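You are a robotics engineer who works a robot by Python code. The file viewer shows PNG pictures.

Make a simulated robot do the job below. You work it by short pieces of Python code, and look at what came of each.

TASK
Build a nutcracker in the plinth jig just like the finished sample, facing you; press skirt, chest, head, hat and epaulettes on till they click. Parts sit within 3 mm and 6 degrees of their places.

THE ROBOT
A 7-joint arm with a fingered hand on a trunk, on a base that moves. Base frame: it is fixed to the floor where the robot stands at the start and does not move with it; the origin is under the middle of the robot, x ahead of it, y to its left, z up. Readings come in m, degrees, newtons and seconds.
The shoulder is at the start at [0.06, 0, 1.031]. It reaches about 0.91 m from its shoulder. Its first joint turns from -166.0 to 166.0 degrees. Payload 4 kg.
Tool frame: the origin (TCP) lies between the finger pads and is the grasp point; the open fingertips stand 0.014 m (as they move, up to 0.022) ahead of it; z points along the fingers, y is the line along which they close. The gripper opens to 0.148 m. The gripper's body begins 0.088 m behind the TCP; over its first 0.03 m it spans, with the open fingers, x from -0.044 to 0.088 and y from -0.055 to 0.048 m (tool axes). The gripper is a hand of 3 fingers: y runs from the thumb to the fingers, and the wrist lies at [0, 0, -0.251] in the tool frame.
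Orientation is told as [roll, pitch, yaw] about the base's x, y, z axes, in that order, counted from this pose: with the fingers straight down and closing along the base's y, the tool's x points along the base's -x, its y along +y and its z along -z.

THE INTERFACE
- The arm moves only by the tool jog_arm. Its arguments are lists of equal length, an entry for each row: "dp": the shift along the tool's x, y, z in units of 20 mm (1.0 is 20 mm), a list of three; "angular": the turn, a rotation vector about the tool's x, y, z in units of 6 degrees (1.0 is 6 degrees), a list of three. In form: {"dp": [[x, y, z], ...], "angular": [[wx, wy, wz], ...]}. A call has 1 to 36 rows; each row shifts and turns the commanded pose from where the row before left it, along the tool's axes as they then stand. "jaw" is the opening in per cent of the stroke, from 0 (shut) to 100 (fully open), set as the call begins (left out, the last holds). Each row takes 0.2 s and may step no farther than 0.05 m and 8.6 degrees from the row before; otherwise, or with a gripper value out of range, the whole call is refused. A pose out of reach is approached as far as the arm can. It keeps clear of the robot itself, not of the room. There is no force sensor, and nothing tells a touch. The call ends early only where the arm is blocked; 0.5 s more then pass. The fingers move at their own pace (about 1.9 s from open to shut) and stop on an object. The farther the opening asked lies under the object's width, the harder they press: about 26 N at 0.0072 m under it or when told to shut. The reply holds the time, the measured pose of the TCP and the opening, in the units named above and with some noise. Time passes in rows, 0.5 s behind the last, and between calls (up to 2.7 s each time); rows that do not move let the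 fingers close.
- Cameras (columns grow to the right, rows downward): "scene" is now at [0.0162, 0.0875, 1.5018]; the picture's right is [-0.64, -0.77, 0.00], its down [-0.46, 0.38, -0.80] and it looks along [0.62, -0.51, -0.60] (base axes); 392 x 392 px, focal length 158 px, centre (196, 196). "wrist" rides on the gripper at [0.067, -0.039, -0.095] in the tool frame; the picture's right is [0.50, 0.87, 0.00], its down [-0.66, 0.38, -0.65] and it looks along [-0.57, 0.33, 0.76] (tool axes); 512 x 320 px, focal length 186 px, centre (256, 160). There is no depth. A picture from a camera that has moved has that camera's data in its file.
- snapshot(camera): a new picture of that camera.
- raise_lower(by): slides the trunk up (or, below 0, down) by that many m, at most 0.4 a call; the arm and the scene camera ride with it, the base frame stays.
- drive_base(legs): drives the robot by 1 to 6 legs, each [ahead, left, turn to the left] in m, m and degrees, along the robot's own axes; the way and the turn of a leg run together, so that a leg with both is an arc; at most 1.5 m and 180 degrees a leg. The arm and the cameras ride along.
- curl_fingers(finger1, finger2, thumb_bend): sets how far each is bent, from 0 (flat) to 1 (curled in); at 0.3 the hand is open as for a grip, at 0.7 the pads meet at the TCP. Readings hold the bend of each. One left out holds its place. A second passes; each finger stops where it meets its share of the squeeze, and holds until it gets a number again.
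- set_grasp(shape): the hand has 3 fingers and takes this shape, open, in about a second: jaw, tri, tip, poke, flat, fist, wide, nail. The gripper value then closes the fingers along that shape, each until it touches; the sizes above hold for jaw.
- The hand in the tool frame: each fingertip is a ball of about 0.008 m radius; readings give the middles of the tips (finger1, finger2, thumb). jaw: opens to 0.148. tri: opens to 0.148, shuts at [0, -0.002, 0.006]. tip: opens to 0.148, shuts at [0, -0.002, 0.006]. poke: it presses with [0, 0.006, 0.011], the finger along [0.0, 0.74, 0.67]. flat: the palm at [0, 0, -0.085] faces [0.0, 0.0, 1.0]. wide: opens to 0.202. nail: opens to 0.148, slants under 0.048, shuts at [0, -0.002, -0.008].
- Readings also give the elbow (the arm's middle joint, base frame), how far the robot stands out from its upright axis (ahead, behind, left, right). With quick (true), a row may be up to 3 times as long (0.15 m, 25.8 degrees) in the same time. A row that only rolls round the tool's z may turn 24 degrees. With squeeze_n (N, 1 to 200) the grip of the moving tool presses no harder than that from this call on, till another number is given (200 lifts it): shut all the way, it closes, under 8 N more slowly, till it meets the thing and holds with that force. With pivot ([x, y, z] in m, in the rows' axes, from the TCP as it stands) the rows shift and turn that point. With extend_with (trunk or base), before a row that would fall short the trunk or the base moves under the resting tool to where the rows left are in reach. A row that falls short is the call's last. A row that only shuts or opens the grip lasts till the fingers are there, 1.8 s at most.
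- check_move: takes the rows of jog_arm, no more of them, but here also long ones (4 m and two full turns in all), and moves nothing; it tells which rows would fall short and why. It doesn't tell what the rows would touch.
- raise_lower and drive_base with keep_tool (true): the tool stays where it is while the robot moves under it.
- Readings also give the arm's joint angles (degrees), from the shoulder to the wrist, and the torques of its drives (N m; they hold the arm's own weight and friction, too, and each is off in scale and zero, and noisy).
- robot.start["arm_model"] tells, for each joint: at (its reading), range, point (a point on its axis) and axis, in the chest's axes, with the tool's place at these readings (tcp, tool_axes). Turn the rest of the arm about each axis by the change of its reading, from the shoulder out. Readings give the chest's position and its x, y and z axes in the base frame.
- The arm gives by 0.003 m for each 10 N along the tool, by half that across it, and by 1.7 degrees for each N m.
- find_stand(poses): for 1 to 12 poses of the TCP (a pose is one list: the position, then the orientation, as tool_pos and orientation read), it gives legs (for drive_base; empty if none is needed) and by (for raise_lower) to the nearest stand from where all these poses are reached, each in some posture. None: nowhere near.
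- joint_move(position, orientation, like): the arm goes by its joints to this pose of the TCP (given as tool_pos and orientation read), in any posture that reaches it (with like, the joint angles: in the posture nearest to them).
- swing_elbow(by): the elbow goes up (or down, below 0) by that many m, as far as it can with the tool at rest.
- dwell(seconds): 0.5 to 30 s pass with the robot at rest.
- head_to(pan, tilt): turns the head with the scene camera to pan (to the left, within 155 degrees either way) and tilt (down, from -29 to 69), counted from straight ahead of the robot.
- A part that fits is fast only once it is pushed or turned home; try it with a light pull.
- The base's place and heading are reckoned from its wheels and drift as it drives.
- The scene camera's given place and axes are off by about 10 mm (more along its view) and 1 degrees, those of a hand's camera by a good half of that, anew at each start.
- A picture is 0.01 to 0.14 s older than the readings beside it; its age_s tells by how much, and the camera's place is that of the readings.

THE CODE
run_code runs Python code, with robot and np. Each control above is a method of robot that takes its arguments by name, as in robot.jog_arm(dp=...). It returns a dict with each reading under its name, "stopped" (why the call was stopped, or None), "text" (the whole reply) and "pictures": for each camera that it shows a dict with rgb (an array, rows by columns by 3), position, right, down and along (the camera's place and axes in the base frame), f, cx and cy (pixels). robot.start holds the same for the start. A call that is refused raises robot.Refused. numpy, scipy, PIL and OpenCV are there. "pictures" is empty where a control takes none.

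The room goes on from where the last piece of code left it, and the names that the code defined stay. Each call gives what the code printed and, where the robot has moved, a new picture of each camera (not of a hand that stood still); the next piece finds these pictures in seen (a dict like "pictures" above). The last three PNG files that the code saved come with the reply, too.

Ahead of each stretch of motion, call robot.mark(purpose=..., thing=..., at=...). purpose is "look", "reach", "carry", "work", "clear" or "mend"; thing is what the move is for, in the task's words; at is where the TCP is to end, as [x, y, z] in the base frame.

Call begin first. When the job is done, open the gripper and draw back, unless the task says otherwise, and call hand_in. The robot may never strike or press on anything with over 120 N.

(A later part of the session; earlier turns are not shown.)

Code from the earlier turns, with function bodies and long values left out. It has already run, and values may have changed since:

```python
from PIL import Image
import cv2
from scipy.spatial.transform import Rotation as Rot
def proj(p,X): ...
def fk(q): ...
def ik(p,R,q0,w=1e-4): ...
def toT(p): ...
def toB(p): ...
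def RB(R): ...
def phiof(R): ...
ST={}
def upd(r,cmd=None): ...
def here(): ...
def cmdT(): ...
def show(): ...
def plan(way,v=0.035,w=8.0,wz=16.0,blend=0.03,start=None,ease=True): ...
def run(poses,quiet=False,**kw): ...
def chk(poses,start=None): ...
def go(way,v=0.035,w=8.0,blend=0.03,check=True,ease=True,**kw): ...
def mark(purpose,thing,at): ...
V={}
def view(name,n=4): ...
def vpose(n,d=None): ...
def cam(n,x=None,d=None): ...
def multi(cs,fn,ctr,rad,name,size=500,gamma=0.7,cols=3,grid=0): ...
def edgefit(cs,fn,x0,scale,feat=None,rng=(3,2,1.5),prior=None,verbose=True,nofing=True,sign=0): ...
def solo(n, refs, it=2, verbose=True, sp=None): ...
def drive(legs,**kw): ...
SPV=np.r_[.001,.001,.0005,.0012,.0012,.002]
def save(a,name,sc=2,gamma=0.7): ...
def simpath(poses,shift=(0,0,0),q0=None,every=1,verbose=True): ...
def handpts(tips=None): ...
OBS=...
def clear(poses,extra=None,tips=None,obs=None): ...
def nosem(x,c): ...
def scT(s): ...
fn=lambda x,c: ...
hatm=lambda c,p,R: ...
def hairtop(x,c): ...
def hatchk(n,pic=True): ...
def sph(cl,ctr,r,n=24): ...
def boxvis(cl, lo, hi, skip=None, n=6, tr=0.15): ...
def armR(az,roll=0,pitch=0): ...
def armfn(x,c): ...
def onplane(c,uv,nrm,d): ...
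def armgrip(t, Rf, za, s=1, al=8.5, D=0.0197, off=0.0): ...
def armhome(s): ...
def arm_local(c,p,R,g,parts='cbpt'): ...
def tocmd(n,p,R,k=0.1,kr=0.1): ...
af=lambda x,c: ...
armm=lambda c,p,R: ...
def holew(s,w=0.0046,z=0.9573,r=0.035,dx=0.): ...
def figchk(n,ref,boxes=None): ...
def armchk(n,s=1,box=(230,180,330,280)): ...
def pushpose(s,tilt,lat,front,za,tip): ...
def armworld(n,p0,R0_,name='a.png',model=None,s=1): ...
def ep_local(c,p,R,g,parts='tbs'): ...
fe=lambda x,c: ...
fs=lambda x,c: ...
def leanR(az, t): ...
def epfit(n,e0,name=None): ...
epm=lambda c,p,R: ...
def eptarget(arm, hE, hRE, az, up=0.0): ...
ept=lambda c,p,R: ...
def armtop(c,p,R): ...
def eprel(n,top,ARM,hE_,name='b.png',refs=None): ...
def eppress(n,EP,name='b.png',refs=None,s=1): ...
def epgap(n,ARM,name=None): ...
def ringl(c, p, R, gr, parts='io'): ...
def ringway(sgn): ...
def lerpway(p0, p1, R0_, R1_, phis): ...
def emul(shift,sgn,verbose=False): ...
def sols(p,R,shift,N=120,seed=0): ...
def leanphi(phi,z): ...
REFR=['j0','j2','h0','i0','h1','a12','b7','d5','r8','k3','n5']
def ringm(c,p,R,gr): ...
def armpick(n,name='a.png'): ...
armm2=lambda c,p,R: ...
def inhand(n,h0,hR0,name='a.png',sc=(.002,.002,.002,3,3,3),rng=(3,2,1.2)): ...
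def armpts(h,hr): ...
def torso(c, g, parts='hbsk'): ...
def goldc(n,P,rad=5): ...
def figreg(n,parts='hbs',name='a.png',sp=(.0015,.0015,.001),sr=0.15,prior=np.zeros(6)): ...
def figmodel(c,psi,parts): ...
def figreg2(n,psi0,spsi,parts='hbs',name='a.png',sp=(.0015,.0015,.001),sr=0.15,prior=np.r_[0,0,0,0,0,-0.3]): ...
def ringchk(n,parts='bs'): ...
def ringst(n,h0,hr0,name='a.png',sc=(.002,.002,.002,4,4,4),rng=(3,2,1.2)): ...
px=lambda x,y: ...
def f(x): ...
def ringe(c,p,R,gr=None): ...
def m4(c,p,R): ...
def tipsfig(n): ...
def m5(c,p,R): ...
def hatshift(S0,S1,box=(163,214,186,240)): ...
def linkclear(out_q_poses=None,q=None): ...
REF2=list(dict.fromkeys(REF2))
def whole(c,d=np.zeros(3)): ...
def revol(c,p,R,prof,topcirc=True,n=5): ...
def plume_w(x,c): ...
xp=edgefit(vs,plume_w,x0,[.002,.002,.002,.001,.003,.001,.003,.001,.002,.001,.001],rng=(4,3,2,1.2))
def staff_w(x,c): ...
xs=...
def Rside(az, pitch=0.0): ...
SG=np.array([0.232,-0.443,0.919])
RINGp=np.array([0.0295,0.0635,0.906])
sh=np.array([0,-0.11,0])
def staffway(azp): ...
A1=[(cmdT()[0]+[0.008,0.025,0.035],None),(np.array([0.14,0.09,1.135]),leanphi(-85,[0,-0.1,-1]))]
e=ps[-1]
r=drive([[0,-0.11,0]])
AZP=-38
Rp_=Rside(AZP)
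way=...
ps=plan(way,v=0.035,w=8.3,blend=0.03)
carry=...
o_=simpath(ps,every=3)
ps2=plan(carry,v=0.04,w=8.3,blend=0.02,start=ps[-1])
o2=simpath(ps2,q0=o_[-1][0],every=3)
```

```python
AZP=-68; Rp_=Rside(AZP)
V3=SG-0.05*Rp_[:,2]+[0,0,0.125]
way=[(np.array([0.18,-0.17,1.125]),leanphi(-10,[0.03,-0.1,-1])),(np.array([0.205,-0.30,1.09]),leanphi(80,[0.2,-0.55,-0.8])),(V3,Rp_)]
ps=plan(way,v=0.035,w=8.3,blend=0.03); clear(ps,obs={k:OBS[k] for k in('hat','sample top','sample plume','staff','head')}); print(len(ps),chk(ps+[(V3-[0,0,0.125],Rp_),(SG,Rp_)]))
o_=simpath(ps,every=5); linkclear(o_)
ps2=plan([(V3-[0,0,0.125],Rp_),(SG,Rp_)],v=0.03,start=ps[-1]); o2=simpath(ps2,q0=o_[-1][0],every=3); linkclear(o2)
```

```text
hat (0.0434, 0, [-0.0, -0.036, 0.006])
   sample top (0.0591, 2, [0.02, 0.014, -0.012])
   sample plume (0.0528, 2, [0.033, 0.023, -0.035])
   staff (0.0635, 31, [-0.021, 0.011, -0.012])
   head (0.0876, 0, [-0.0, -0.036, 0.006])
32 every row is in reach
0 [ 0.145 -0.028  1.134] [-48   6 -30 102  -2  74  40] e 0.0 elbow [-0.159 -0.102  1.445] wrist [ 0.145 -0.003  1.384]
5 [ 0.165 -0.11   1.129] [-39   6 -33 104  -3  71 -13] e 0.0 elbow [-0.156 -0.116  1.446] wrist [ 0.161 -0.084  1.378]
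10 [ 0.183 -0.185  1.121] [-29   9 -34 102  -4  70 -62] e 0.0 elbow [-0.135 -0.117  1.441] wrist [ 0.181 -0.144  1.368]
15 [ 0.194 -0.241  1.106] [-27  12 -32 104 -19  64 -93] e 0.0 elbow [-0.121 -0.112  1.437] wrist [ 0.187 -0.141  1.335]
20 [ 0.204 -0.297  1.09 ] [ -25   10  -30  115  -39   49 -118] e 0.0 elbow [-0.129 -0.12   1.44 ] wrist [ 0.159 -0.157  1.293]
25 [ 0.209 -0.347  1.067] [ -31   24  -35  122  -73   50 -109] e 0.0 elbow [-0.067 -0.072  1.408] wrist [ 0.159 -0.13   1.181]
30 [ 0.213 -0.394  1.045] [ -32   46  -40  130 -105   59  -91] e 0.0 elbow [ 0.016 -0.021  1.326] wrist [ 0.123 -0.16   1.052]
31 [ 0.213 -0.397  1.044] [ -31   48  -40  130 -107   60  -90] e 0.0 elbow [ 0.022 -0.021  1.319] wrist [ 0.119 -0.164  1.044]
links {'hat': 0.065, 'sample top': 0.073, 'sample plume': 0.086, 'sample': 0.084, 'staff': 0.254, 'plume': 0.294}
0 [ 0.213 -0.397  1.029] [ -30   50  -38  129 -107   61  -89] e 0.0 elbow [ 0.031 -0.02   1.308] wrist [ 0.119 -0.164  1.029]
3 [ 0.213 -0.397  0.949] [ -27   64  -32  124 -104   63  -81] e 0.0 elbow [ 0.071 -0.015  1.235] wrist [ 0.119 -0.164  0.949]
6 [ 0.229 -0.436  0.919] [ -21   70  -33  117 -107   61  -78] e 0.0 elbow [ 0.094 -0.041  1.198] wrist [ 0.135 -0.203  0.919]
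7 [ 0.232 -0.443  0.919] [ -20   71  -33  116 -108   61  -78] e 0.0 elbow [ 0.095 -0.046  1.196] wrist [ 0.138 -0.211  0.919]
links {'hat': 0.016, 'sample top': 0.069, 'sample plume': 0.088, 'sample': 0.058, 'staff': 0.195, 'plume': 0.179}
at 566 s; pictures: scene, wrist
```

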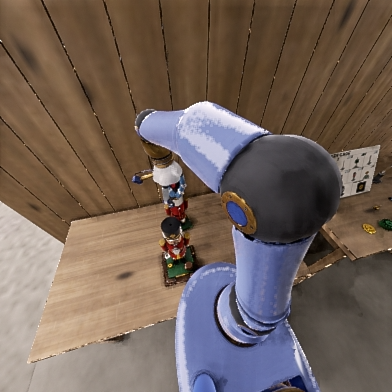

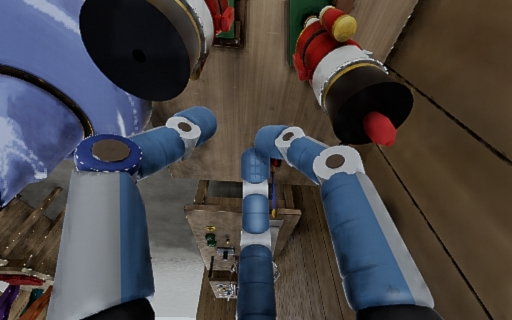

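```python
import inspect
print(ST['r']['text'])
print(OBS)
print(cmdT()[0], here()[0])
out=simpath(ps,every=4)
linkclear(out)
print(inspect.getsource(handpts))
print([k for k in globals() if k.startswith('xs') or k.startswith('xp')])
print(xs, xp)
```

```text
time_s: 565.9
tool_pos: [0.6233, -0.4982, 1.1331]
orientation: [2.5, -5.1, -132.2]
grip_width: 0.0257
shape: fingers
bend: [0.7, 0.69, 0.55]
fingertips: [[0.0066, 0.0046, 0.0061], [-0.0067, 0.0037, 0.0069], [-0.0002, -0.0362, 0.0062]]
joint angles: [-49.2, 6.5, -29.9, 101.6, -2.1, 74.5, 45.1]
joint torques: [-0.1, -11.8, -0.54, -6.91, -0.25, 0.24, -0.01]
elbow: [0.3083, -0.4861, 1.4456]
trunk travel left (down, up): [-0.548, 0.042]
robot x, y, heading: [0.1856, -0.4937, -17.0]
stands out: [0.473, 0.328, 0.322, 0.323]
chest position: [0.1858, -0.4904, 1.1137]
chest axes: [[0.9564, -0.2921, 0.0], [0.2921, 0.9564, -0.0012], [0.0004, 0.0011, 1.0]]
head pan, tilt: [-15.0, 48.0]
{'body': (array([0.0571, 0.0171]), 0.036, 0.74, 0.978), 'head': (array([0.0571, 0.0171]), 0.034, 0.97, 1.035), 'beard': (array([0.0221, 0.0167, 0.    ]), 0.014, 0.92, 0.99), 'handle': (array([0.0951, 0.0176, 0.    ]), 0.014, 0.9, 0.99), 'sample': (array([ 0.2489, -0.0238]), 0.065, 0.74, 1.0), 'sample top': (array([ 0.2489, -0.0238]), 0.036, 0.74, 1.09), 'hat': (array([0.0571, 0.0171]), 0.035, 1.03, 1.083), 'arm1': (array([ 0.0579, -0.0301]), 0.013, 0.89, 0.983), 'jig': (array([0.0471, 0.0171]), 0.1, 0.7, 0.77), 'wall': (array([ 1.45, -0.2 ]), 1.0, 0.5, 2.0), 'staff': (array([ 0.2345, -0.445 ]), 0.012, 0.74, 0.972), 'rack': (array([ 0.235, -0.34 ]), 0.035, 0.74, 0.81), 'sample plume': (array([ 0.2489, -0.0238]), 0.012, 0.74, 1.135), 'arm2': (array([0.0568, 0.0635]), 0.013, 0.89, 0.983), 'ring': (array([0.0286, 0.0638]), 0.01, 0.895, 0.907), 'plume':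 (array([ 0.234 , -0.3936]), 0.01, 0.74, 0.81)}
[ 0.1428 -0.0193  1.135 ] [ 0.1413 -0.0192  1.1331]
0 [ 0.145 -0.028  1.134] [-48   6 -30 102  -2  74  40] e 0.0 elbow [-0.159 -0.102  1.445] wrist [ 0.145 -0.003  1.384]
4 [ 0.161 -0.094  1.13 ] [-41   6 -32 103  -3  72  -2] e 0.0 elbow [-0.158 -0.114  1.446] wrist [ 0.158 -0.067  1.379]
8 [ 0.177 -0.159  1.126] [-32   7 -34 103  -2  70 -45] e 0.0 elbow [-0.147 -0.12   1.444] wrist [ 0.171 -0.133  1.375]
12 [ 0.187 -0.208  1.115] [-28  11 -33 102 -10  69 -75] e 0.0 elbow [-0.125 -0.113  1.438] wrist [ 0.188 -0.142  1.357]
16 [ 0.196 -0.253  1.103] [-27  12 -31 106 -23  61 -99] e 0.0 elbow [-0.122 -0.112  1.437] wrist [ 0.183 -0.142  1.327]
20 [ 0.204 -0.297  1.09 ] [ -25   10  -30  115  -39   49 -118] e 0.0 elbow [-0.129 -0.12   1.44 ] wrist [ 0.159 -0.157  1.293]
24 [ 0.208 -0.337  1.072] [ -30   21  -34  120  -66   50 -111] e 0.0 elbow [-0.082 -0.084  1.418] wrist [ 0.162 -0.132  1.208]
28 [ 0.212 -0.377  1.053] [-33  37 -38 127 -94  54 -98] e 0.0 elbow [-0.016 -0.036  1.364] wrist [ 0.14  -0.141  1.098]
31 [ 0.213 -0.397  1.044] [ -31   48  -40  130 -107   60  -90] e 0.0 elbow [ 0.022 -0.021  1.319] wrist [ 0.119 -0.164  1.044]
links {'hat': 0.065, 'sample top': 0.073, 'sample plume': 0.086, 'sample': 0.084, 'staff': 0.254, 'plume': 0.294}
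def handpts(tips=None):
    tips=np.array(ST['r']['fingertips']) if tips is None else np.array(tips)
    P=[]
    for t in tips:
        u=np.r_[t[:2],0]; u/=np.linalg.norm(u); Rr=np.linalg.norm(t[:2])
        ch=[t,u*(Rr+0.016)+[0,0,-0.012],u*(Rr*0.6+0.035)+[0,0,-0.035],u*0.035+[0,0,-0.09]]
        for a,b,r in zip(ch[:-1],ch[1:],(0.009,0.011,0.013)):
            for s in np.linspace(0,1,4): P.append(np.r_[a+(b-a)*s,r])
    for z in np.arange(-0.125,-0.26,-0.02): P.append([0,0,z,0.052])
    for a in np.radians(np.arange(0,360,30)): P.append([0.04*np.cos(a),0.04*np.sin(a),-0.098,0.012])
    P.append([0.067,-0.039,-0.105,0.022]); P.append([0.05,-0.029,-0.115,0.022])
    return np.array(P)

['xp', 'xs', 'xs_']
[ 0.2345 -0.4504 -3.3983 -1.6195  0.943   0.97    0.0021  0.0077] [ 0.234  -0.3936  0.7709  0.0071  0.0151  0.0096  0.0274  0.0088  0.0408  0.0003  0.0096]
at 566 s; pictures: none, as the robot has not moved
```

```python
mark('reach','staff',SG)
print(chk(ps))
r=run(ps)
print(r['joint angles'], toT(np.array(r['elbow'])))
linkclear()
view('A0'); save(V['A0']['rgb'],'a.png')
d_=plan([(V3-[0,0,0.125],Rp_)],v=0.02)
out=simpath(d_,every=2); linkclear(out)
```

```text
every row is in reach
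t 572.7 T [ 0.2149 -0.3984  1.0416] rpy [-40.3  89.7  71.5] phi 101.5 err mm [ 1.7 -1.8 -2.4] deg [ 0.28 -0.09 -0.17] w 0.0257 stop None
  q [-33.4, 49.4, -42.3, 129.3, -106.1, 57.6, -89.8] tau [0.09, -16.49, -2.84, -2.53, 0.06, 1.52, -0.03] bend [0.7, 0.69, 0.55]
[-33.4, 49.4, -42.3, 129.3, -106.1, 57.6, -89.8] [ 0.0235 -0.011   1.3098]
links {'hat': 0.061, 'sample top': 0.101, 'sample plume': 0.123, 'sample': 0.087, 'staff': 0.252, 'plume': 0.292}
A0 mount [ 0.0675 -0.0393 -0.0959] [-36.89 -21.53  57.38] | vs cmd [ 0.0656 -0.0402 -0.0932] [-37.13 -21.72  57.54]
0 [ 0.213 -0.397  1.034] [ -33   51  -42  129 -106   58  -89] e 0.0 elbow [ 0.026 -0.009  1.304] wrist [ 0.119 -0.164  1.033]
2 [ 0.213 -0.397  0.995] [ -30   57  -37  127 -105   60  -84] e 0.0 elbow [ 0.047 -0.009  1.272] wrist [ 0.119 -0.164  0.995]
4 [ 0.213 -0.397  0.957] [ -28   63  -33  124 -104   62  -81] e 0.0 elbow [ 0.066 -0.014  1.241] wrist [ 0.119 -0.164  0.957]
6 [ 0.213 -0.397  0.925] [ -26   68  -30  121 -102   64  -80] e 0.0 elbow [ 0.079 -0.018  1.212] wrist [ 0.119 -0.164  0.925]
7 [ 0.213 -0.397  0.919] [ -25   68  -30  120 -102   64  -79] e 0.0 elbow [ 0.08  -0.018  1.207] wrist [ 0.119 -0.164  0.919]
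links {'hat': 0.009, 'sample top': 0.073, 'sample plume': 0.095, 'sample': 0.056, 'staff': 0.246, 'plume': 0.224}
at 573 s; pictures: scene, wrist, a.png
```

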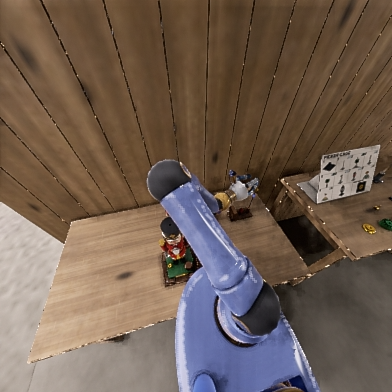

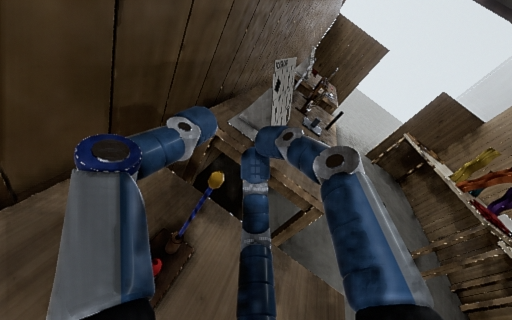

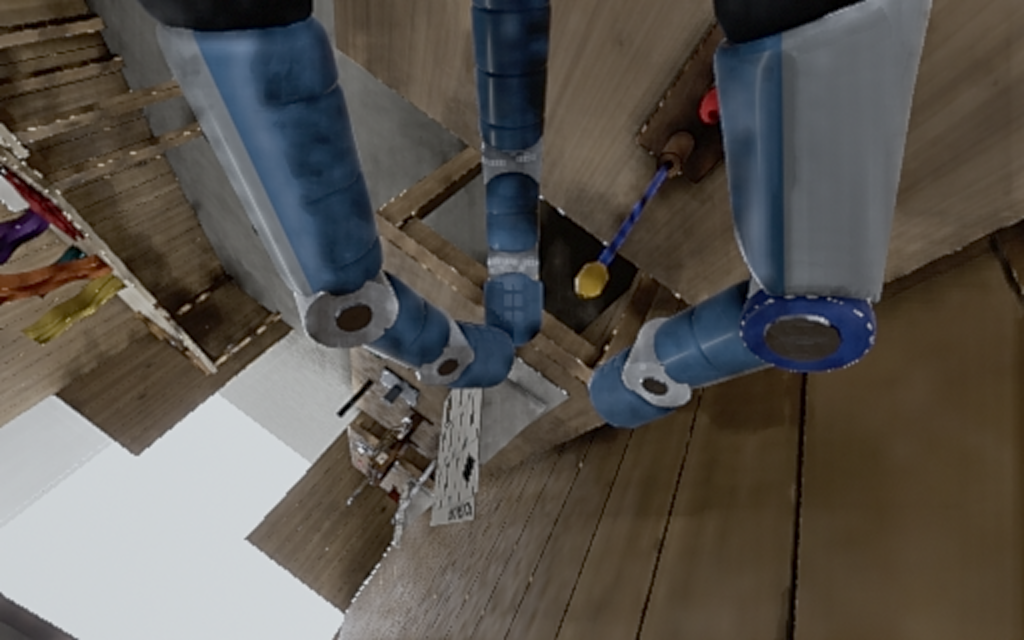

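```python
ch=np.array(ST['r']['chest position']); A=np.array(ST['r']['chest axes']).T
q=np.array(ST['r']['joint angles'],float)
p,R=cmdT(); pc=A.T@(toB(p)-ch); Rc=A.T@RB(R)
qq=q.copy()
for k in range(14):
    pts=fk(qq)[2]; el=toT(ch+A@pts[3])
    out=simpath(d_,q0=qq,verbose=False)
    print(np.round(qq).astype(int),np.round(el,3),'end',np.round(out[-1][0]).astype(int),end=' '); linkclear(out)
    qq[2]+=5; qq,e=ik(pc,Rc,qq+np.array([0,0,4,0,0,0,0]))
```

```text
[ -33   49  -42  129 -106   58  -90] [ 0.021 -0.011  1.311] end [ -25   68  -30  120 -102   64  -79] links {'hat': 0.009, 'sample top': 0.073, 'sample plume': 0.095, 'sample': 0.056, 'staff': 0.246, 'plume': 0.224}
[ -31   47  -39  130 -107   61  -91] [ 0.02  -0.023  1.32 ] end [ -23   67  -27  120 -103   67  -80] links {'hat': 0.019, 'sample top': 0.075, 'sample plume': 0.095, 'sample': 0.058, 'staff': 0.246, 'plume': 0.224}
[ -28   46  -36  130 -107   63  -92] [ 0.02  -0.036  1.326] end [ -20   66  -24  120 -105   69  -81] links {'hat': 0.029, 'sample top': 0.077, 'sample plume': 0.096, 'sample': 0.06, 'staff': 0.246, 'plume': 0.224}
[ -25   44  -32  130 -108   66  -93] [ 0.021 -0.05   1.332] end [ -17   65  -22  120 -106   72  -81] links {'hat': 0.039, 'sample top': 0.08, 'sample plume': 0.099, 'sample': 0.062, 'staff': 0.246, 'plume': 0.224}
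[ -22   43  -29  130 -109   68  -94] [ 0.021 -0.063  1.337] end [ -15   64  -19  120 -107   75  -82] links {'hat': 0.048, 'sample top': 0.083, 'sample plume': 0.102, 'sample': 0.065, 'staff': 0.246, 'plume': 0.224}
[ -19   42  -25  130 -110   71  -95] [ 0.021 -0.077  1.341] end [ -12   63  -16  120 -108   77  -83] links {'hat': 0.057, 'sample top': 0.086, 'sample plume': 0.106, 'sample': 0.067, 'staff': 0.246, 'plume': 0.224}
[ -15   41  -21  130 -111   73  -96] [ 0.021 -0.09   1.345] end [  -9   62  -13  120 -110   80  -84] links {'hat': 0.067, 'sample top': 0.09, 'sample plume': 0.112, 'sample': 0.071, 'staff': 0.246, 'plume': 0.224}
[ -12   40  -17  130 -111   76  -96] [ 0.02  -0.103  1.348] end [  -6   62  -10  120 -111   82  -85] links {'hat': 0.073, 'sample top': 0.094, 'sample plume': 0.116, 'sample': 0.073, 'staff': 0.246, 'plume': 0.224}
[  -8   39  -13  130 -112   78  -97] [ 0.02  -0.116  1.35 ] end [  -4   62   -8  120 -112   84  -86] links {'hat': 0.08, 'sample top': 0.098, 'sample plume': 0.12, 'sample': 0.075, 'staff': 0.246, 'plume': 0.224}
[  -4   39   -9  130 -113   80  -98] [ 0.02  -0.129  1.352] end [  -2   61   -6  120 -113   86  -87] links {'hat': 0.085, 'sample top': 0.102, 'sample plume': 0.125, 'sample': 0.077, 'staff': 0.246, 'plume': 0.224}
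[  -1   39   -5  130 -114   82  -99] [ 0.019 -0.142  1.353] end [   0   61   -4  120 -114   88  -87] links {'hat': 0.091, 'sample top': 0.106, 'sample plume': 0.129, 'sample': 0.079, 'staff': 0.246, 'plume': 0.224}
[   3   39   -1  130 -115   84 -100] [ 0.018 -0.154  1.353] end [   3   61   -2  120 -115   89  -88] links {'hat': 0.096, 'sample top': 0.109, 'sample plume': 0.133, 'sample': 0.08, 'staff': 0.246, 'plume': 0.224}
[   7   39    3  130 -116   87 -101] [ 0.017 -0.167  1.353] end [   5   61    1  120 -116   91  -89] links {'hat': 0.101, 'sample top': 0.109, 'sample plume': 0.133, 'sample': 0.08, 'staff': 0.245, 'plume': 0.223}
[  10   39    7  130 -117   89 -102] [ 0.016 -0.18   1.352] end [   8   61    4  120 -118   94  -90] links {'hat': 0.106, 'sample top': 0.109, 'sample plume': 0.133, 'sample': 0.08, 'staff': 0.242, 'plume': 0.223}
at 573 s; pictures: none, as the robot has not moved
```

```python
r=robot.swing_elbow(by=0.036); upd(r,(ST['cp'],ST['cR'])); show(); print(toT(np.array(r['elbow'])))
r=robot.set_grasp(shape='jaw'); upd(r,(ST['cp'],ST['cR'])); show()
solo('A0',REFR+['s0','z1'],sp=SPV*3)
x=edgefit(['A0'],staff_w,xs,[.003,.003,2,2,.003,.003,.0005,.0005],rng=(5,3,2))
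multi(['A0'],lambda c:staff_w(x,c),[0.234,-0.445,0.88],0.12,'b.png',size=900)
out=simpath(d_,every=2); linkclear(out)
```

```text
t 573.8 T [ 0.2138 -0.3979  1.0406] rpy [-40.9  89.6  70.9] phi 100.9 err mm [ 0.5 -1.2 -3.4] deg [ 0.38 -0.13 -0.17] w 0.0257 stop None
  q [-13.9, 41.1, -20.0, 129.2, -110.7, 73.5, -95.5] tau [-0.37, -17.55, -1.84, -2.47, -0.22, 1.49, 0.02] bend [0.7, 0.69, 0.55]
[ 0.0249 -0.0965  1.3435]
t 574.7 T [ 0.2137 -0.3982  1.0405] rpy [-39.2  89.6  72.6] phi 102.6 err mm [ 0.4 -1.6 -3.5] deg [ 0.38 -0.12 -0.17] w 0.1404 stop None
  q [-14.0, 41.2, -20.1, 129.3, -110.8, 73.4, -95.4] tau [-0.1, -18.12, -1.66, -2.82, -0.13, 1.58, -0.02] bend [0.31, 0.31, 0.32]
no match
fit [ 0.2364 -0.4499 -3.91   -1.2913  0.9425  0.9714  0.0021  0.0083] sd [0.0023 0.0027 0.9818 0.7943 0.0022 0.002  0.0005 0.0002] rms 0.28
0 [ 0.213 -0.397  1.034] [ -14   43  -20  129 -111   74  -94] e 0.0 elbow [ 0.029 -0.092  1.337] wrist [ 0.119 -0.164  1.033]
2 [ 0.213 -0.397  0.995] [ -12   49  -17  127 -111   76  -90] e 0.0 elbow [ 0.054 -0.094  1.306] wrist [ 0.119 -0.164  0.995]
4 [ 0.213 -0.397  0.957] [ -10   56  -15  124 -110   78  -87] e 0.0 elbow [ 0.075 -0.098  1.273] wrist [ 0.119 -0.164  0.957]
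6 [ 0.213 -0.397  0.925] [  -8   61  -12  121 -110   80  -85] e 0.0 elbow [ 0.09  -0.104  1.243] wrist [ 0.119 -0.164  0.925]
7 [ 0.213 -0.397  0.919] [  -8   62  -12  120 -110   80  -84] e 0.0 elbow [ 0.093 -0.104  1.238] wrist [ 0.119 -0.164  0.919]
links {'hat': 0.068, 'sample top': 0.091, 'sample plume': 0.112, 'sample': 0.071, 'staff': 0.246, 'plume': 0.224}
at 575 s; pictures: scene, wrist, b.png
```

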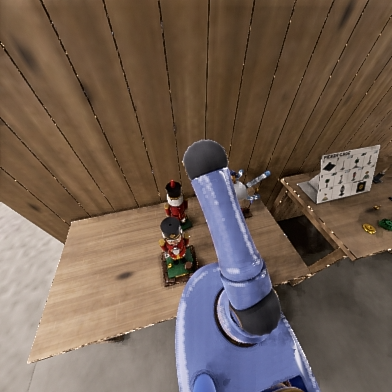

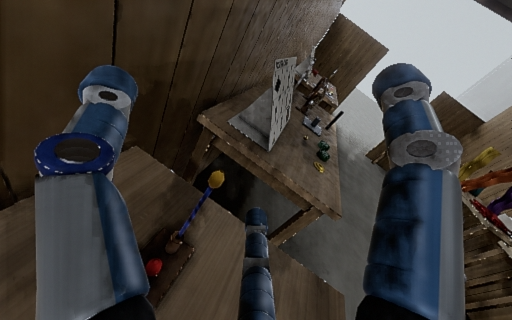

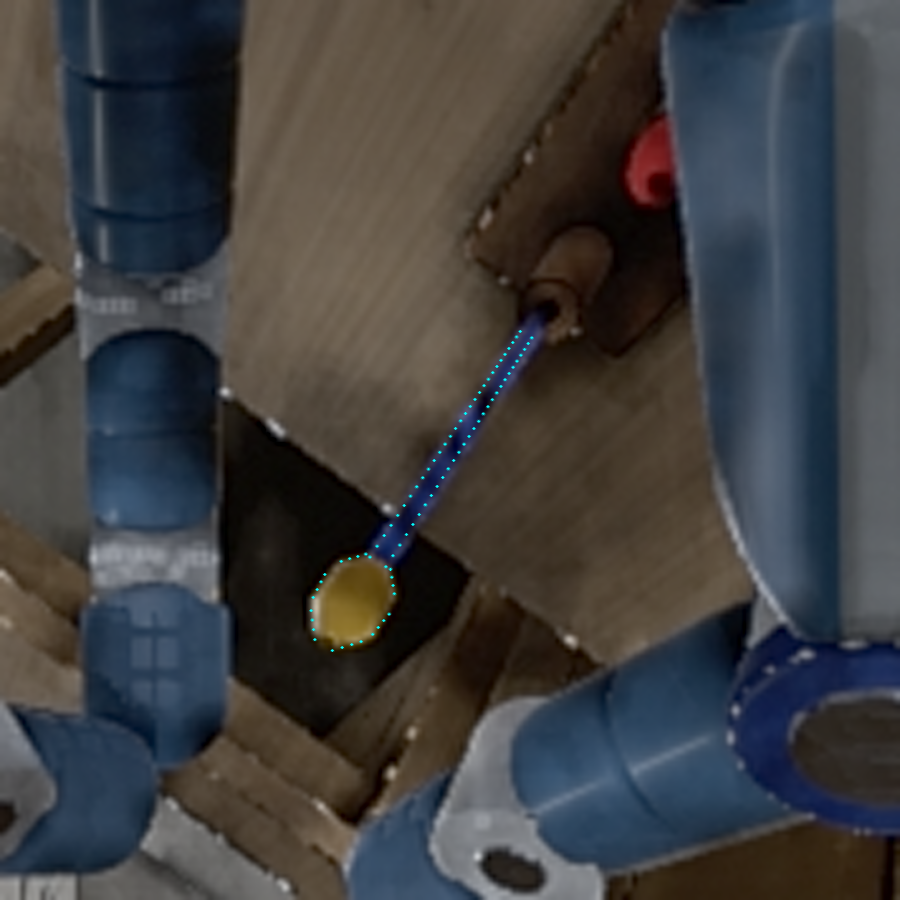

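```python
view('A1')
r=go([(V3-[0,0,0.08],Rp_)],v=0.02,jaw=25)
print(toT(np.array(r['elbow'])),r['fingertips']); linkclear()
view('A2')
x=edgefit(['A1','A2'],staff_w,x,[.003,.003,2,2,.003,.003,.001,.0005],rng=(5,3,2))
multi(['A1','A2'],lambda c:staff_w(x,c),[0.234,-0.445,0.88],0.12,'b.png',size=800)
```

```text
A1 mount [ 0.0682 -0.0399 -0.0947] [-36.92 -21.43  57.32] | vs cmd [ 0.0654 -0.0397 -0.0925] [-37.21 -21.71  57.51]
t 576.6 T [ 0.2134 -0.3975  0.9612] rpy [-45.9  89.6  65.9] phi 95.9 err mm [ 0.1 -0.8 -2.8] deg [ 0.37 -0.16 -0.17] w 0.0581 stop None
  q [-12.6, 55.6, -17.8, 124.3, -109.4, 75.5, -86.2] tau [-0.1, -20.65, -1.87, -1.24, -0.04, 1.47, -0.04] bend [0.57, 0.57, 0.51]
[ 0.0721 -0.0868  1.2751] [[0.0277, 0.0161, 0.0074], [-0.0268, 0.0161, 0.0059], [0.0008, -0.0436, 0.0061]]
links {'hat': 0.069, 'sample top': 0.097, 'sample plume': 0.119, 'sample': 0.077, 'staff': 0.243, 'plume': 0.242}
A2 mount [ 0.0679 -0.0398 -0.0942] [-36.97 -21.43  57.26] | vs cmd [ 0.0658 -0.0396 -0.093 ] [-37.23 -21.69  57.49]
fit [ 0.2376 -0.4506 -2.7487 -1.7619  0.9383  0.9663  0.0029  0.0084] sd [0.0006 0.0026 0.9198 0.2102 0.0008 0.0007 0.0002 0.0001] rms 0.46
at 577 s; pictures: scene, wrist, b.png
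```

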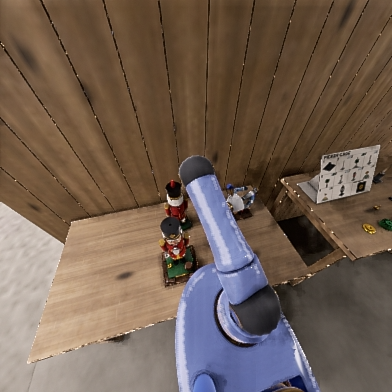

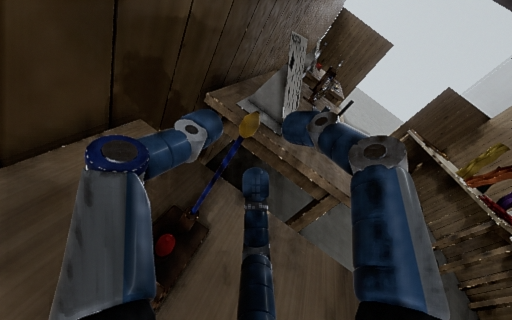

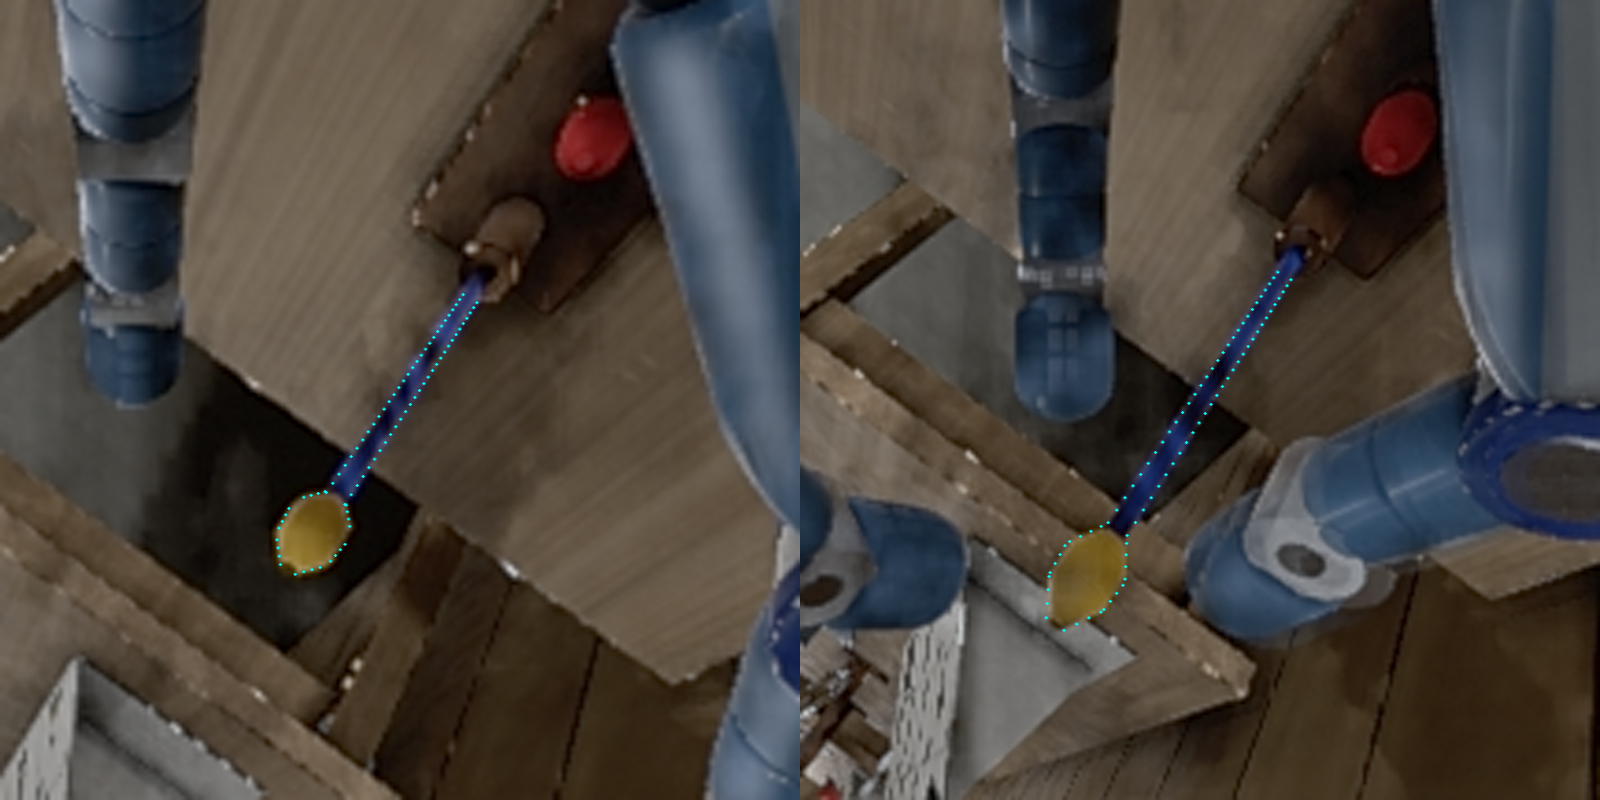

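```python
def staff_axis(x):
    R=Rot.from_rotvec(np.radians([x[2],x[3],0])).as_matrix(); p=np.r_[x[:2],0.79]
    return p+R@[0,0,x[5]-0.79],R[:,2]
top,ax_=staff_axis(x); Gp=top-0.051*ax_; print(top,ax_,Gp)
tgt=Gp-Rp_@np.array([0,-0.0055,0.006+0.022])
pc_,Rc_=tocmd('A2',tgt,Rp_)
print(tgt,pc_)
ps=plan([(cmdT()[0]+[0,0,-0.025],Rc_),(pc_,Rc_)],v=0.012,blend=0.015)
clear(ps); print(chk(ps))
r=run(ps); linkclear()
view('A3')
x=edgefit(['A1','A2','A3'],staff_w,x,[.003,.003,2,2,.003,.003,.001,.0005],rng=(5,3,2))
multi(['A1','A2','A3'],lambda c:staff_w(x,c),[0.234,-0.445,0.89],0.10,'b.png',size=650)
top,ax_=staff_axis(x); p,R=vpose('A3'); print('top in tool',R.T@(top-p),'axis',R.T@ax_,'grip pt',R.T@(top-0.051*ax_-p))
```

```text
[ 0.2322 -0.4422  0.966 ] [-0.0307  0.0479  0.9984] [ 0.2338 -0.4446  0.9151]
[ 0.2182 -0.4207  0.9151] [ 0.2175 -0.4198  0.9172]
   body (0.1094, 0, [0.0, 0.0, -0.245])
   head (0.1118, 0, [0.0, 0.0, -0.245])
   beard (0.145, 0, [0.0, 0.0, -0.245])
   handle (0.1229, 0, [0.0, 0.0, -0.245])
   sample (0.0766, 0, [0.0, 0.0, -0.245])
   sample top (0.1056, 0, [0.0, 0.0, -0.245])
   hat (0.1256, 0, [0.0, 0.0, -0.245])
   arm1 (0.0882, 0, [0.0, 0.0, -0.245])
   jig (0.1395, 6, [0.0, 0.0, -0.245])
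   wall (0.1854, 6, [0.001, -0.06, -0.012])
   staff (0.0106, 6, [0.028, 0.016, 0.007])
   rack (0.0578, 6, [-0.04, 0.0, -0.098])
   sample plume (0.1296, 0, [0.0, 0.0, -0.245])
   arm2 (0.1768, 0, [0.0, 0.0, -0.245])
   ring (0.1931, 1, [0.0, 0.0, -0.245])
   plume (0.0632, 6, [-0.046, 0.028, -0.035])
every row is in reach
t 578.5 T [ 0.2173 -0.4202  0.9137] rpy [151.8  89.8 -95.9] phi -65.9 err mm [-0.2 -0.4 -3.5] deg [ 0.18 -0.09  0.21] w 0.0369 stop None
  q [-9.1, 64.8, -17.5, 118.6, -111.8, 76.3, -82.2] tau [0.16, -21.85, -2.25, -0.84, 0.06, 1.49, 0.01] bend [0.6, 0.6, 0.6]
links {'hat': 0.072, 'sample top': 0.092, 'sample plume': 0.11, 'sample': 0.078, 'staff': 0.221, 'plume': 0.2}
A3 mount [ 0.0682 -0.0403 -0.0946] [-36.99 -21.38  57.25] | vs cmd [ 0.065  -0.0395 -0.0943] [-36.85 -21.65  57.31]
fit [ 0.2356 -0.4495 -2.6173 -1.1208  0.9398  0.9665  0.0029  0.0083] sd [0.0005 0.0025 0.898  0.17   0.0005 0.0005 0.0002 0.0001] rms 0.53
top in tool [ 0.052  -0.0048  0.0251] axis [ 0.9989  0.0028 -0.0475] grip pt [ 0.0011 -0.0049  0.0276]
at 579 s; pictures: scene, wrist, b.png
```

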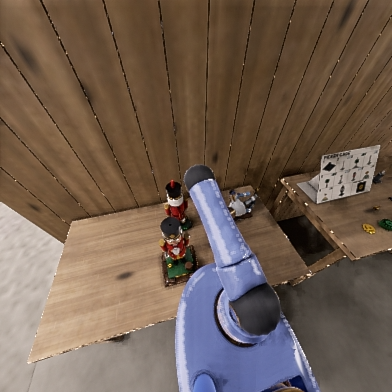

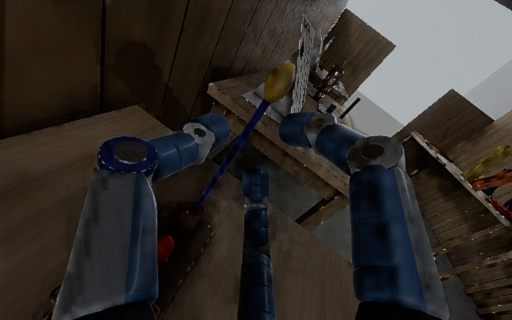

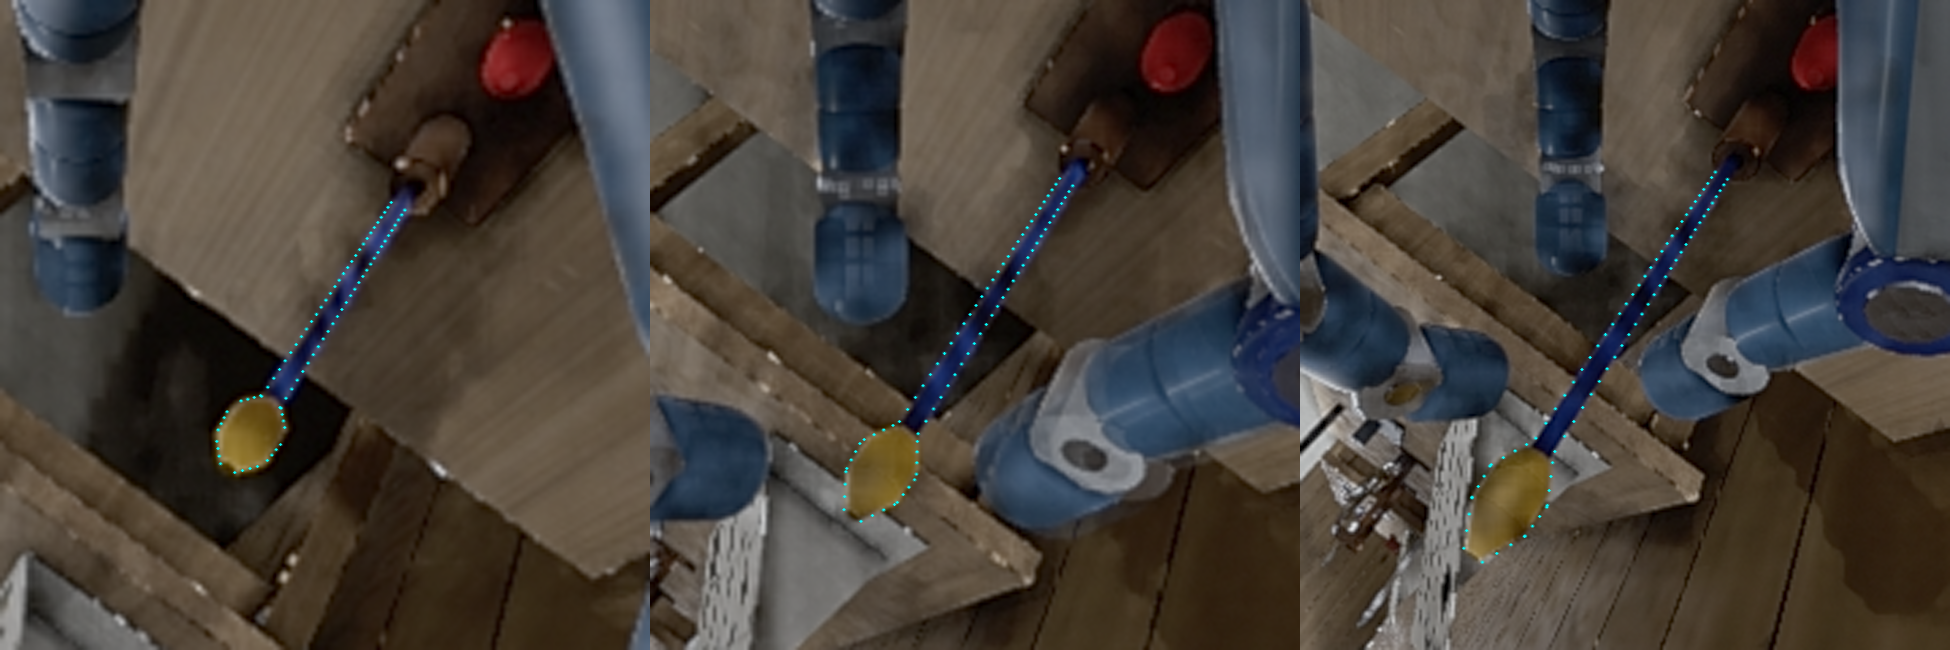

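```python
Gp=top-0.0515*ax_
tgt=Gp-Rp_@np.array([0,-0.0040,0.0058])
pc_,Rc_=tocmd('A3',tgt,Rp_,k=0.0)
print(pc_-cmdT()[0])
r=go([(pc_,cmdT()[1])],v=0.008)
print(r['fingertips'])
view('A4')
x4=edgefit(['A2','A3','A4'],staff_w,x,[.003,.003,2,2,.003,.003,.001,.0005],rng=(4,3,2))
multi(['A2','A3','A4'],lambda c:staff_w(x4,c),[0.234,-0.445,0.89],0.10,'b.png',size=650)
for xx in (x,x4):
    top,ax_=staff_axis(xx); p,R=vpose('A4'); print('top in tool',R.T@(top-p),'axis',R.T@ax_,'grip pt',R.T@(top-0.051*ax_-p))
```

```text
[ 0.0092 -0.0198  0.0006]
t 579.8 T [ 0.2259 -0.4431  0.9145] rpy [152.3  89.9 -95.3] phi -65.3 err mm [-0.8 -3.5 -3.3] deg [ 0.28 -0.1   0.31] w 0.0369 stop None
  q [-7.2, 65.3, -19.2, 116.4, -114.1, 74.4, -82.6] tau [-0.16, -21.35, -2.29, -1.33, 0.04, 1.52, 0.01] bend [0.6, 0.6, 0.6]
[[0.0228, 0.0123, 0.0054], [-0.0229, 0.0132, 0.0066], [-0.0002, -0.0279, 0.0062]]
A4 mount [ 0.0683 -0.0418 -0.0962] [-36.94 -21.23  57.37] | vs cmd [ 0.0655 -0.039  -0.0931] [-36.75 -21.64  57.42]
fit [ 0.2366 -0.4493 -3.2637 -1.5536  0.9411  0.9674  0.0025  0.0079] sd [0.0004 0.0026 0.9269 0.138  0.0006 0.0004 0.0002 0.0001] rms 0.55
top in tool [ 0.0511 -0.0049  0.0014] axis [ 0.9989  0.0014 -0.0475] grip pt [ 0.0002 -0.005   0.0039]
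top in tool [ 0.0518 -0.0054 -0.0007] axis [ 0.9981  0.0041 -0.0608] grip pt [ 0.0009 -0.0056  0.0024]
at 580 s; pictures: scene, wrist, b.png
```

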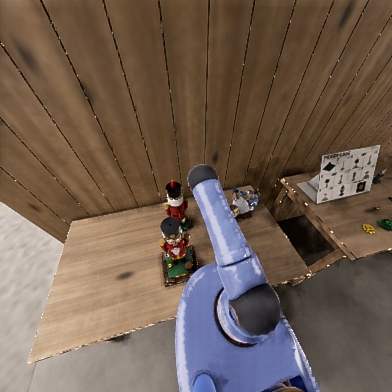

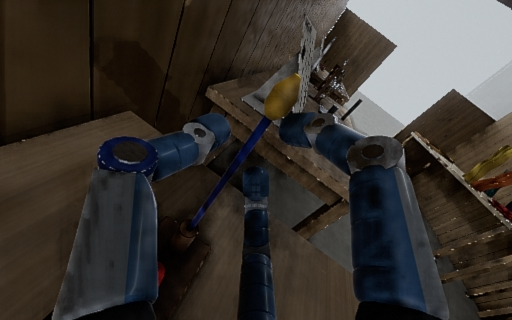

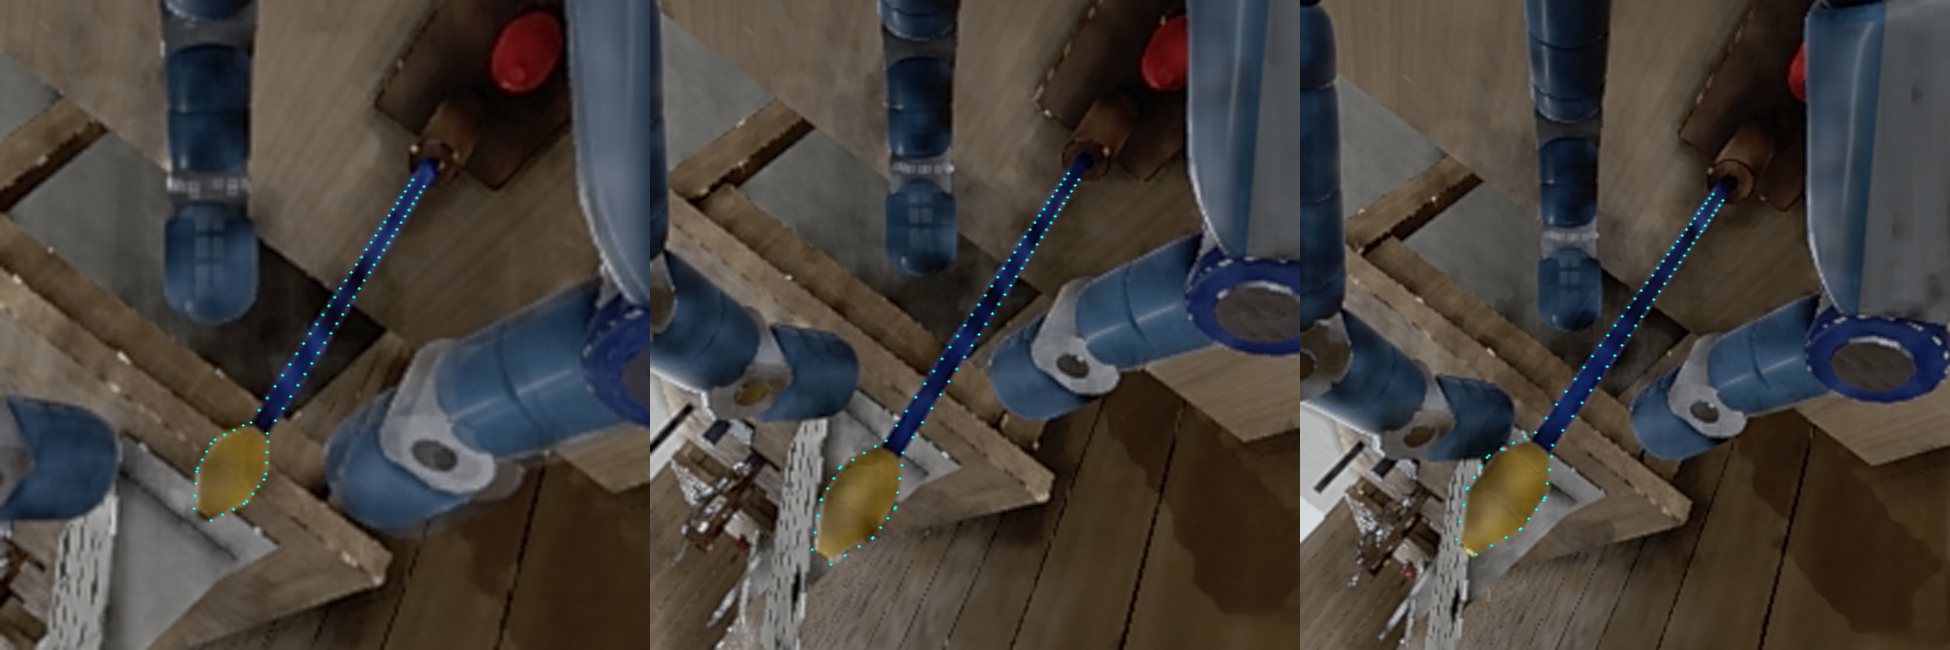

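```python
def goldblob(n,guess):
    c=cam(n); a=c['rgb'].astype(np.float32); u=proj(c,guess)
    S=6; x0,y0=int(u[0])-40,int(u[1])-40
    b=cv2.resize(a[y0:y0+80,x0:x0+80],None,fx=S,fy=S,interpolation=cv2.INTER_CUBIC)
    f=(b[...,0]+b[...,1])/2-b[...,2]; g=f/(b.sum(2)/3+10)
    m=(g>0.72).astype(np.uint8); m=cv2.morphologyEx(m,cv2.MORPH_OPEN,np.ones((7,7)))
    nl,lab=cv2.connectedComponents(m); l=lab[40*S,40*S]; m=(lab==l).astype(np.uint8)
    cn=max(cv2.findContours(m,cv2.RETR_EXTERNAL,cv2.CHAIN_APPROX_NONE)[0],key=len)
    cn=cv2.convexHull(cn); m=np.zeros_like(m); cv2.fillPoly(m,[cn],1)
    im=(255*(np.clip(b,0,255)/255)**0.7).astype(np.uint8); cv2.polylines(im,[cn],True,(0,255,255),1)
    return c,m,(x0,y0),im
ims=[]; obs=[]
top,ax_=staff_axis(x4); hc=top-0.013*ax_
for n in ['A1','A2','A3','A4']:
    c,m,o,im=goldblob(n,hc); ims.append(im)
    yy,xx=np.nonzero(m); u=(xx+.5)/6+o[0]; v=(yy+.5)/6+o[1]
    D=c['along']+((u-c['cx'])/c['f'])[:,None]*c['right']+((v-c['cy'])/c['f'])[:,None]*c['down']; nr=np.linalg.norm(D,axis=1); w=nr**-3; D/=nr[:,None]
    d=(D*w[:,None]).sum(0); d/=np.linalg.norm(d)
    side=np.cross(d,ax_); side/=np.linalg.norm(side); s=D@side
    hw=2*np.sqrt((w*s*s).sum()/w.sum())
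    obs.append((c['position'],d,hw))
Image.fromarray(np.hstack(ims)).save('b.png')
def tri(obs):
    M=sum(np.eye(3)-np.outer(d,d) for p,d,h in obs); b=sum((np.eye(3)-np.outer(d,d))@p for p,d,h in obs); return np.linalg.solve(M,b)
p,R=vpose('A4')
for sel in ([0,1,2,3],[0,3],[1,3],[0,2],[2,3]):
    X=tri([obs[i] for i in sel]); print(sel,np.round(X,4),'tool',np.round(R.T@(X-p)*1e3,1),'res',[round(1e3*np.linalg.norm(np.cross(X-o[0],o[1])),1) for o in obs],'r',[round(1e3*o[2]*np.linalg.norm(X-o[0]),2) for o in obs])
```

```text
[0, 1, 2, 3] [ 0.2324 -0.4448  0.9505] tool [35.3 -3.9  4.6] res [np.float64(1.2), np.float64(1.0), np.float64(0.9), np.float64(1.0)] r [np.float64(7.05), np.float64(7.36), np.float64(29.01), np.float64(24.91)]
[0, 3] [ 0.2326 -0.4444  0.9513] tool [36.1 -4.1  4.3] res [np.float64(0.9), np.float64(1.4), np.float64(1.3), np.float64(0.9)] r [np.float64(7.02), np.float64(7.33), np.float64(28.89), np.float64(24.78)]
[1, 3] [ 0.2317 -0.4374  0.9534] tool [38.2 -6.  -2.5] res [np.float64(3.9), np.float64(0.4), np.float64(1.6), np.float64(0.4)] r [np.float64(6.82), np.float64(7.01), np.float64(27.26), np.float64(23.1)]
[0, 2] [ 0.2327 -0.4457  0.9501] tool [34.9 -3.7  5.5] res [np.float64(1.0), np.float64(1.0), np.float64(1.0), np.float64(1.2)] r [np.float64(7.08), np.float64(7.4), np.float64(29.22), np.float64(25.13)]
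[2, 3] [ 0.2322 -0.4521  0.9488] tool [33.6 -0.9 11.3] res [np.float64(4.3), np.float64(3.2), np.float64(0.3), np.float64(0.3)] r [np.float64(7.25), np.float64(7.67), np.float64(30.66), np.float64(26.62)]
at 580 s; pictures: b.png
```

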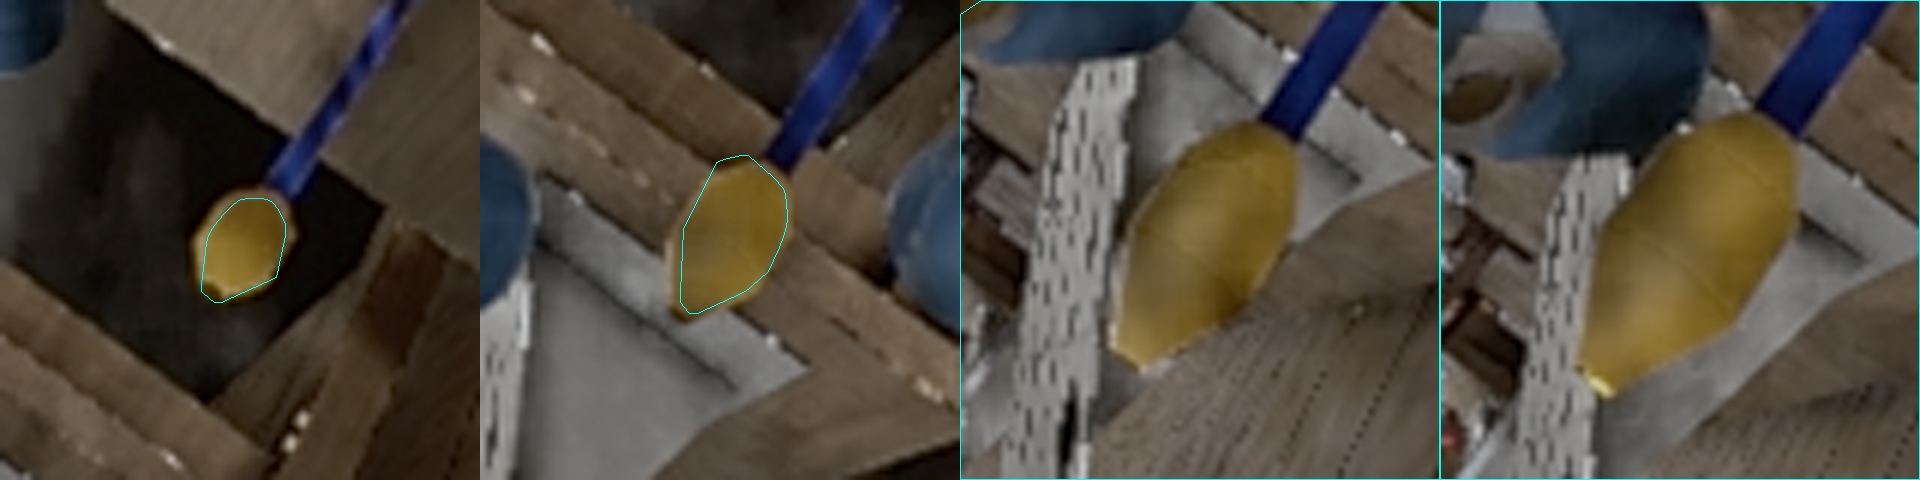

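```python
picks={'A1':((211,292),(283,193)),'A2':((202,315),(298,162)),'A3':((167,360),(323,130)),'A4':((156,385),(338,123))}
O={0:[],1:[]}
for n,pp in picks.items():
    c=cam(n); u=proj(c,hc); o=(int(u[0])-40,int(u[1])-40)
    for k in (0,1):
        uu=np.array(pp[k])/6+o
        d=c['along']+(uu[0]-c['cx'])/c['f']*c['right']+(uu[1]-c['cy'])/c['f']*c['down']; d/=np.linalg.norm(d)
        O[k].append((c['position'],d,0))
for k in (0,1):
    for sel in ([0,1,2,3],[0,3],[0,2],[1,2],[1,3]):
        X=tri([O[k][i] for i in sel]); print(k,sel,np.round(X,4),'tool',np.round(R.T@(X-p)*1e3,1),'res',[round(float(1e3*np.linalg.norm(np.cross(X-o[0],o[1]))),1) for o in O[k]])
# length of the head per view, for several depths of the staff
for dz in (-0.004,0,0.004):
    t0=top+R@[0,0,dz]; L=[]
    for i in range(4):
        hs=[]
        for k in (0,1):
            pp,d,_=O[k][i]; M=np.array([[d@d,-d@ax_],[d@ax_,-1]]); s=np.linalg.solve(M,[(t0-pp)@d,(t0-pp)@ax_]); hs.append(s[1])
        L.append((round(hs[0]*1e3,1),round((hs[0]-hs[1])*1e3,1)))
    print(dz,L)
```

```text
0 [0, 1, 2, 3] [ 0.2326 -0.4426  0.9664] tool [51.2 -4.8  2.7] res [0.4, 0.7, 0.4, 0.7]
0 [0, 3] [ 0.2326 -0.4423  0.967 ] tool [51.9 -4.9  2.5] res [0.3, 1.2, 0.9, 0.3]
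0 [0, 2] [ 0.2324 -0.4433  0.9661] tool [51.  -4.4  3.2] res [0.0, 0.8, 0.0, 1.0]
0 [1, 2] [ 0.2323 -0.4409  0.9664] tool [51.3 -5.2  1. ] res [1.5, 0.3, 0.3, 1.0]
0 [1, 3] [ 0.2325 -0.4382  0.9676] tool [52.4 -6.4 -1.4] res [2.5, 0.2, 1.1, 0.2]
1 [0, 1, 2, 3] [ 0.2327 -0.4366  0.9406] tool [25.5 -7.2 -2.9] res [0.6, 0.9, 0.4, 0.8]
1 [0, 3] [ 0.233  -0.4357  0.9419] tool [26.7 -7.8 -3.6] res [0.2, 1.6, 1.4, 0.2]
1 [0, 2] [ 0.2329 -0.4373  0.9401] tool [25.  -7.2 -2.1] res [0.4, 0.9, 0.4, 1.0]
1 [1, 2] [ 0.2321 -0.4346  0.941 ] tool [25.9 -7.4 -5. ] res [1.8, 0.1, 0.1, 1.4]
1 [1, 3] [ 0.2319 -0.43    0.9441] tool [28.9 -9.  -9.2] res [3.1, 0.5, 1.5, 0.5]
-0.004 [(np.float64(7.2), np.float64(33.6)), (np.float64(1.8), np.float64(29.4)), (np.float64(0.0), np.float64(26.8)), (np.float64(1.0), np.float64(26.7))]
0 [(np.float64(3.3), np.float64(34.6)), (np.float64(0.2), np.float64(30.2)), (np.float64(-0.4), np.float64(27.7)), (np.float64(0.5), np.float64(27.7))]
0.004 [(np.float64(-0.6), np.float64(35.6)), (np.float64(-1.5), np.float64(31.0)), (np.float64(-0.8), np.float64(28.6)), (np.float64(-0.0), np.float64(28.8))]
at 580 s; pictures: none, as the robot has not moved
```

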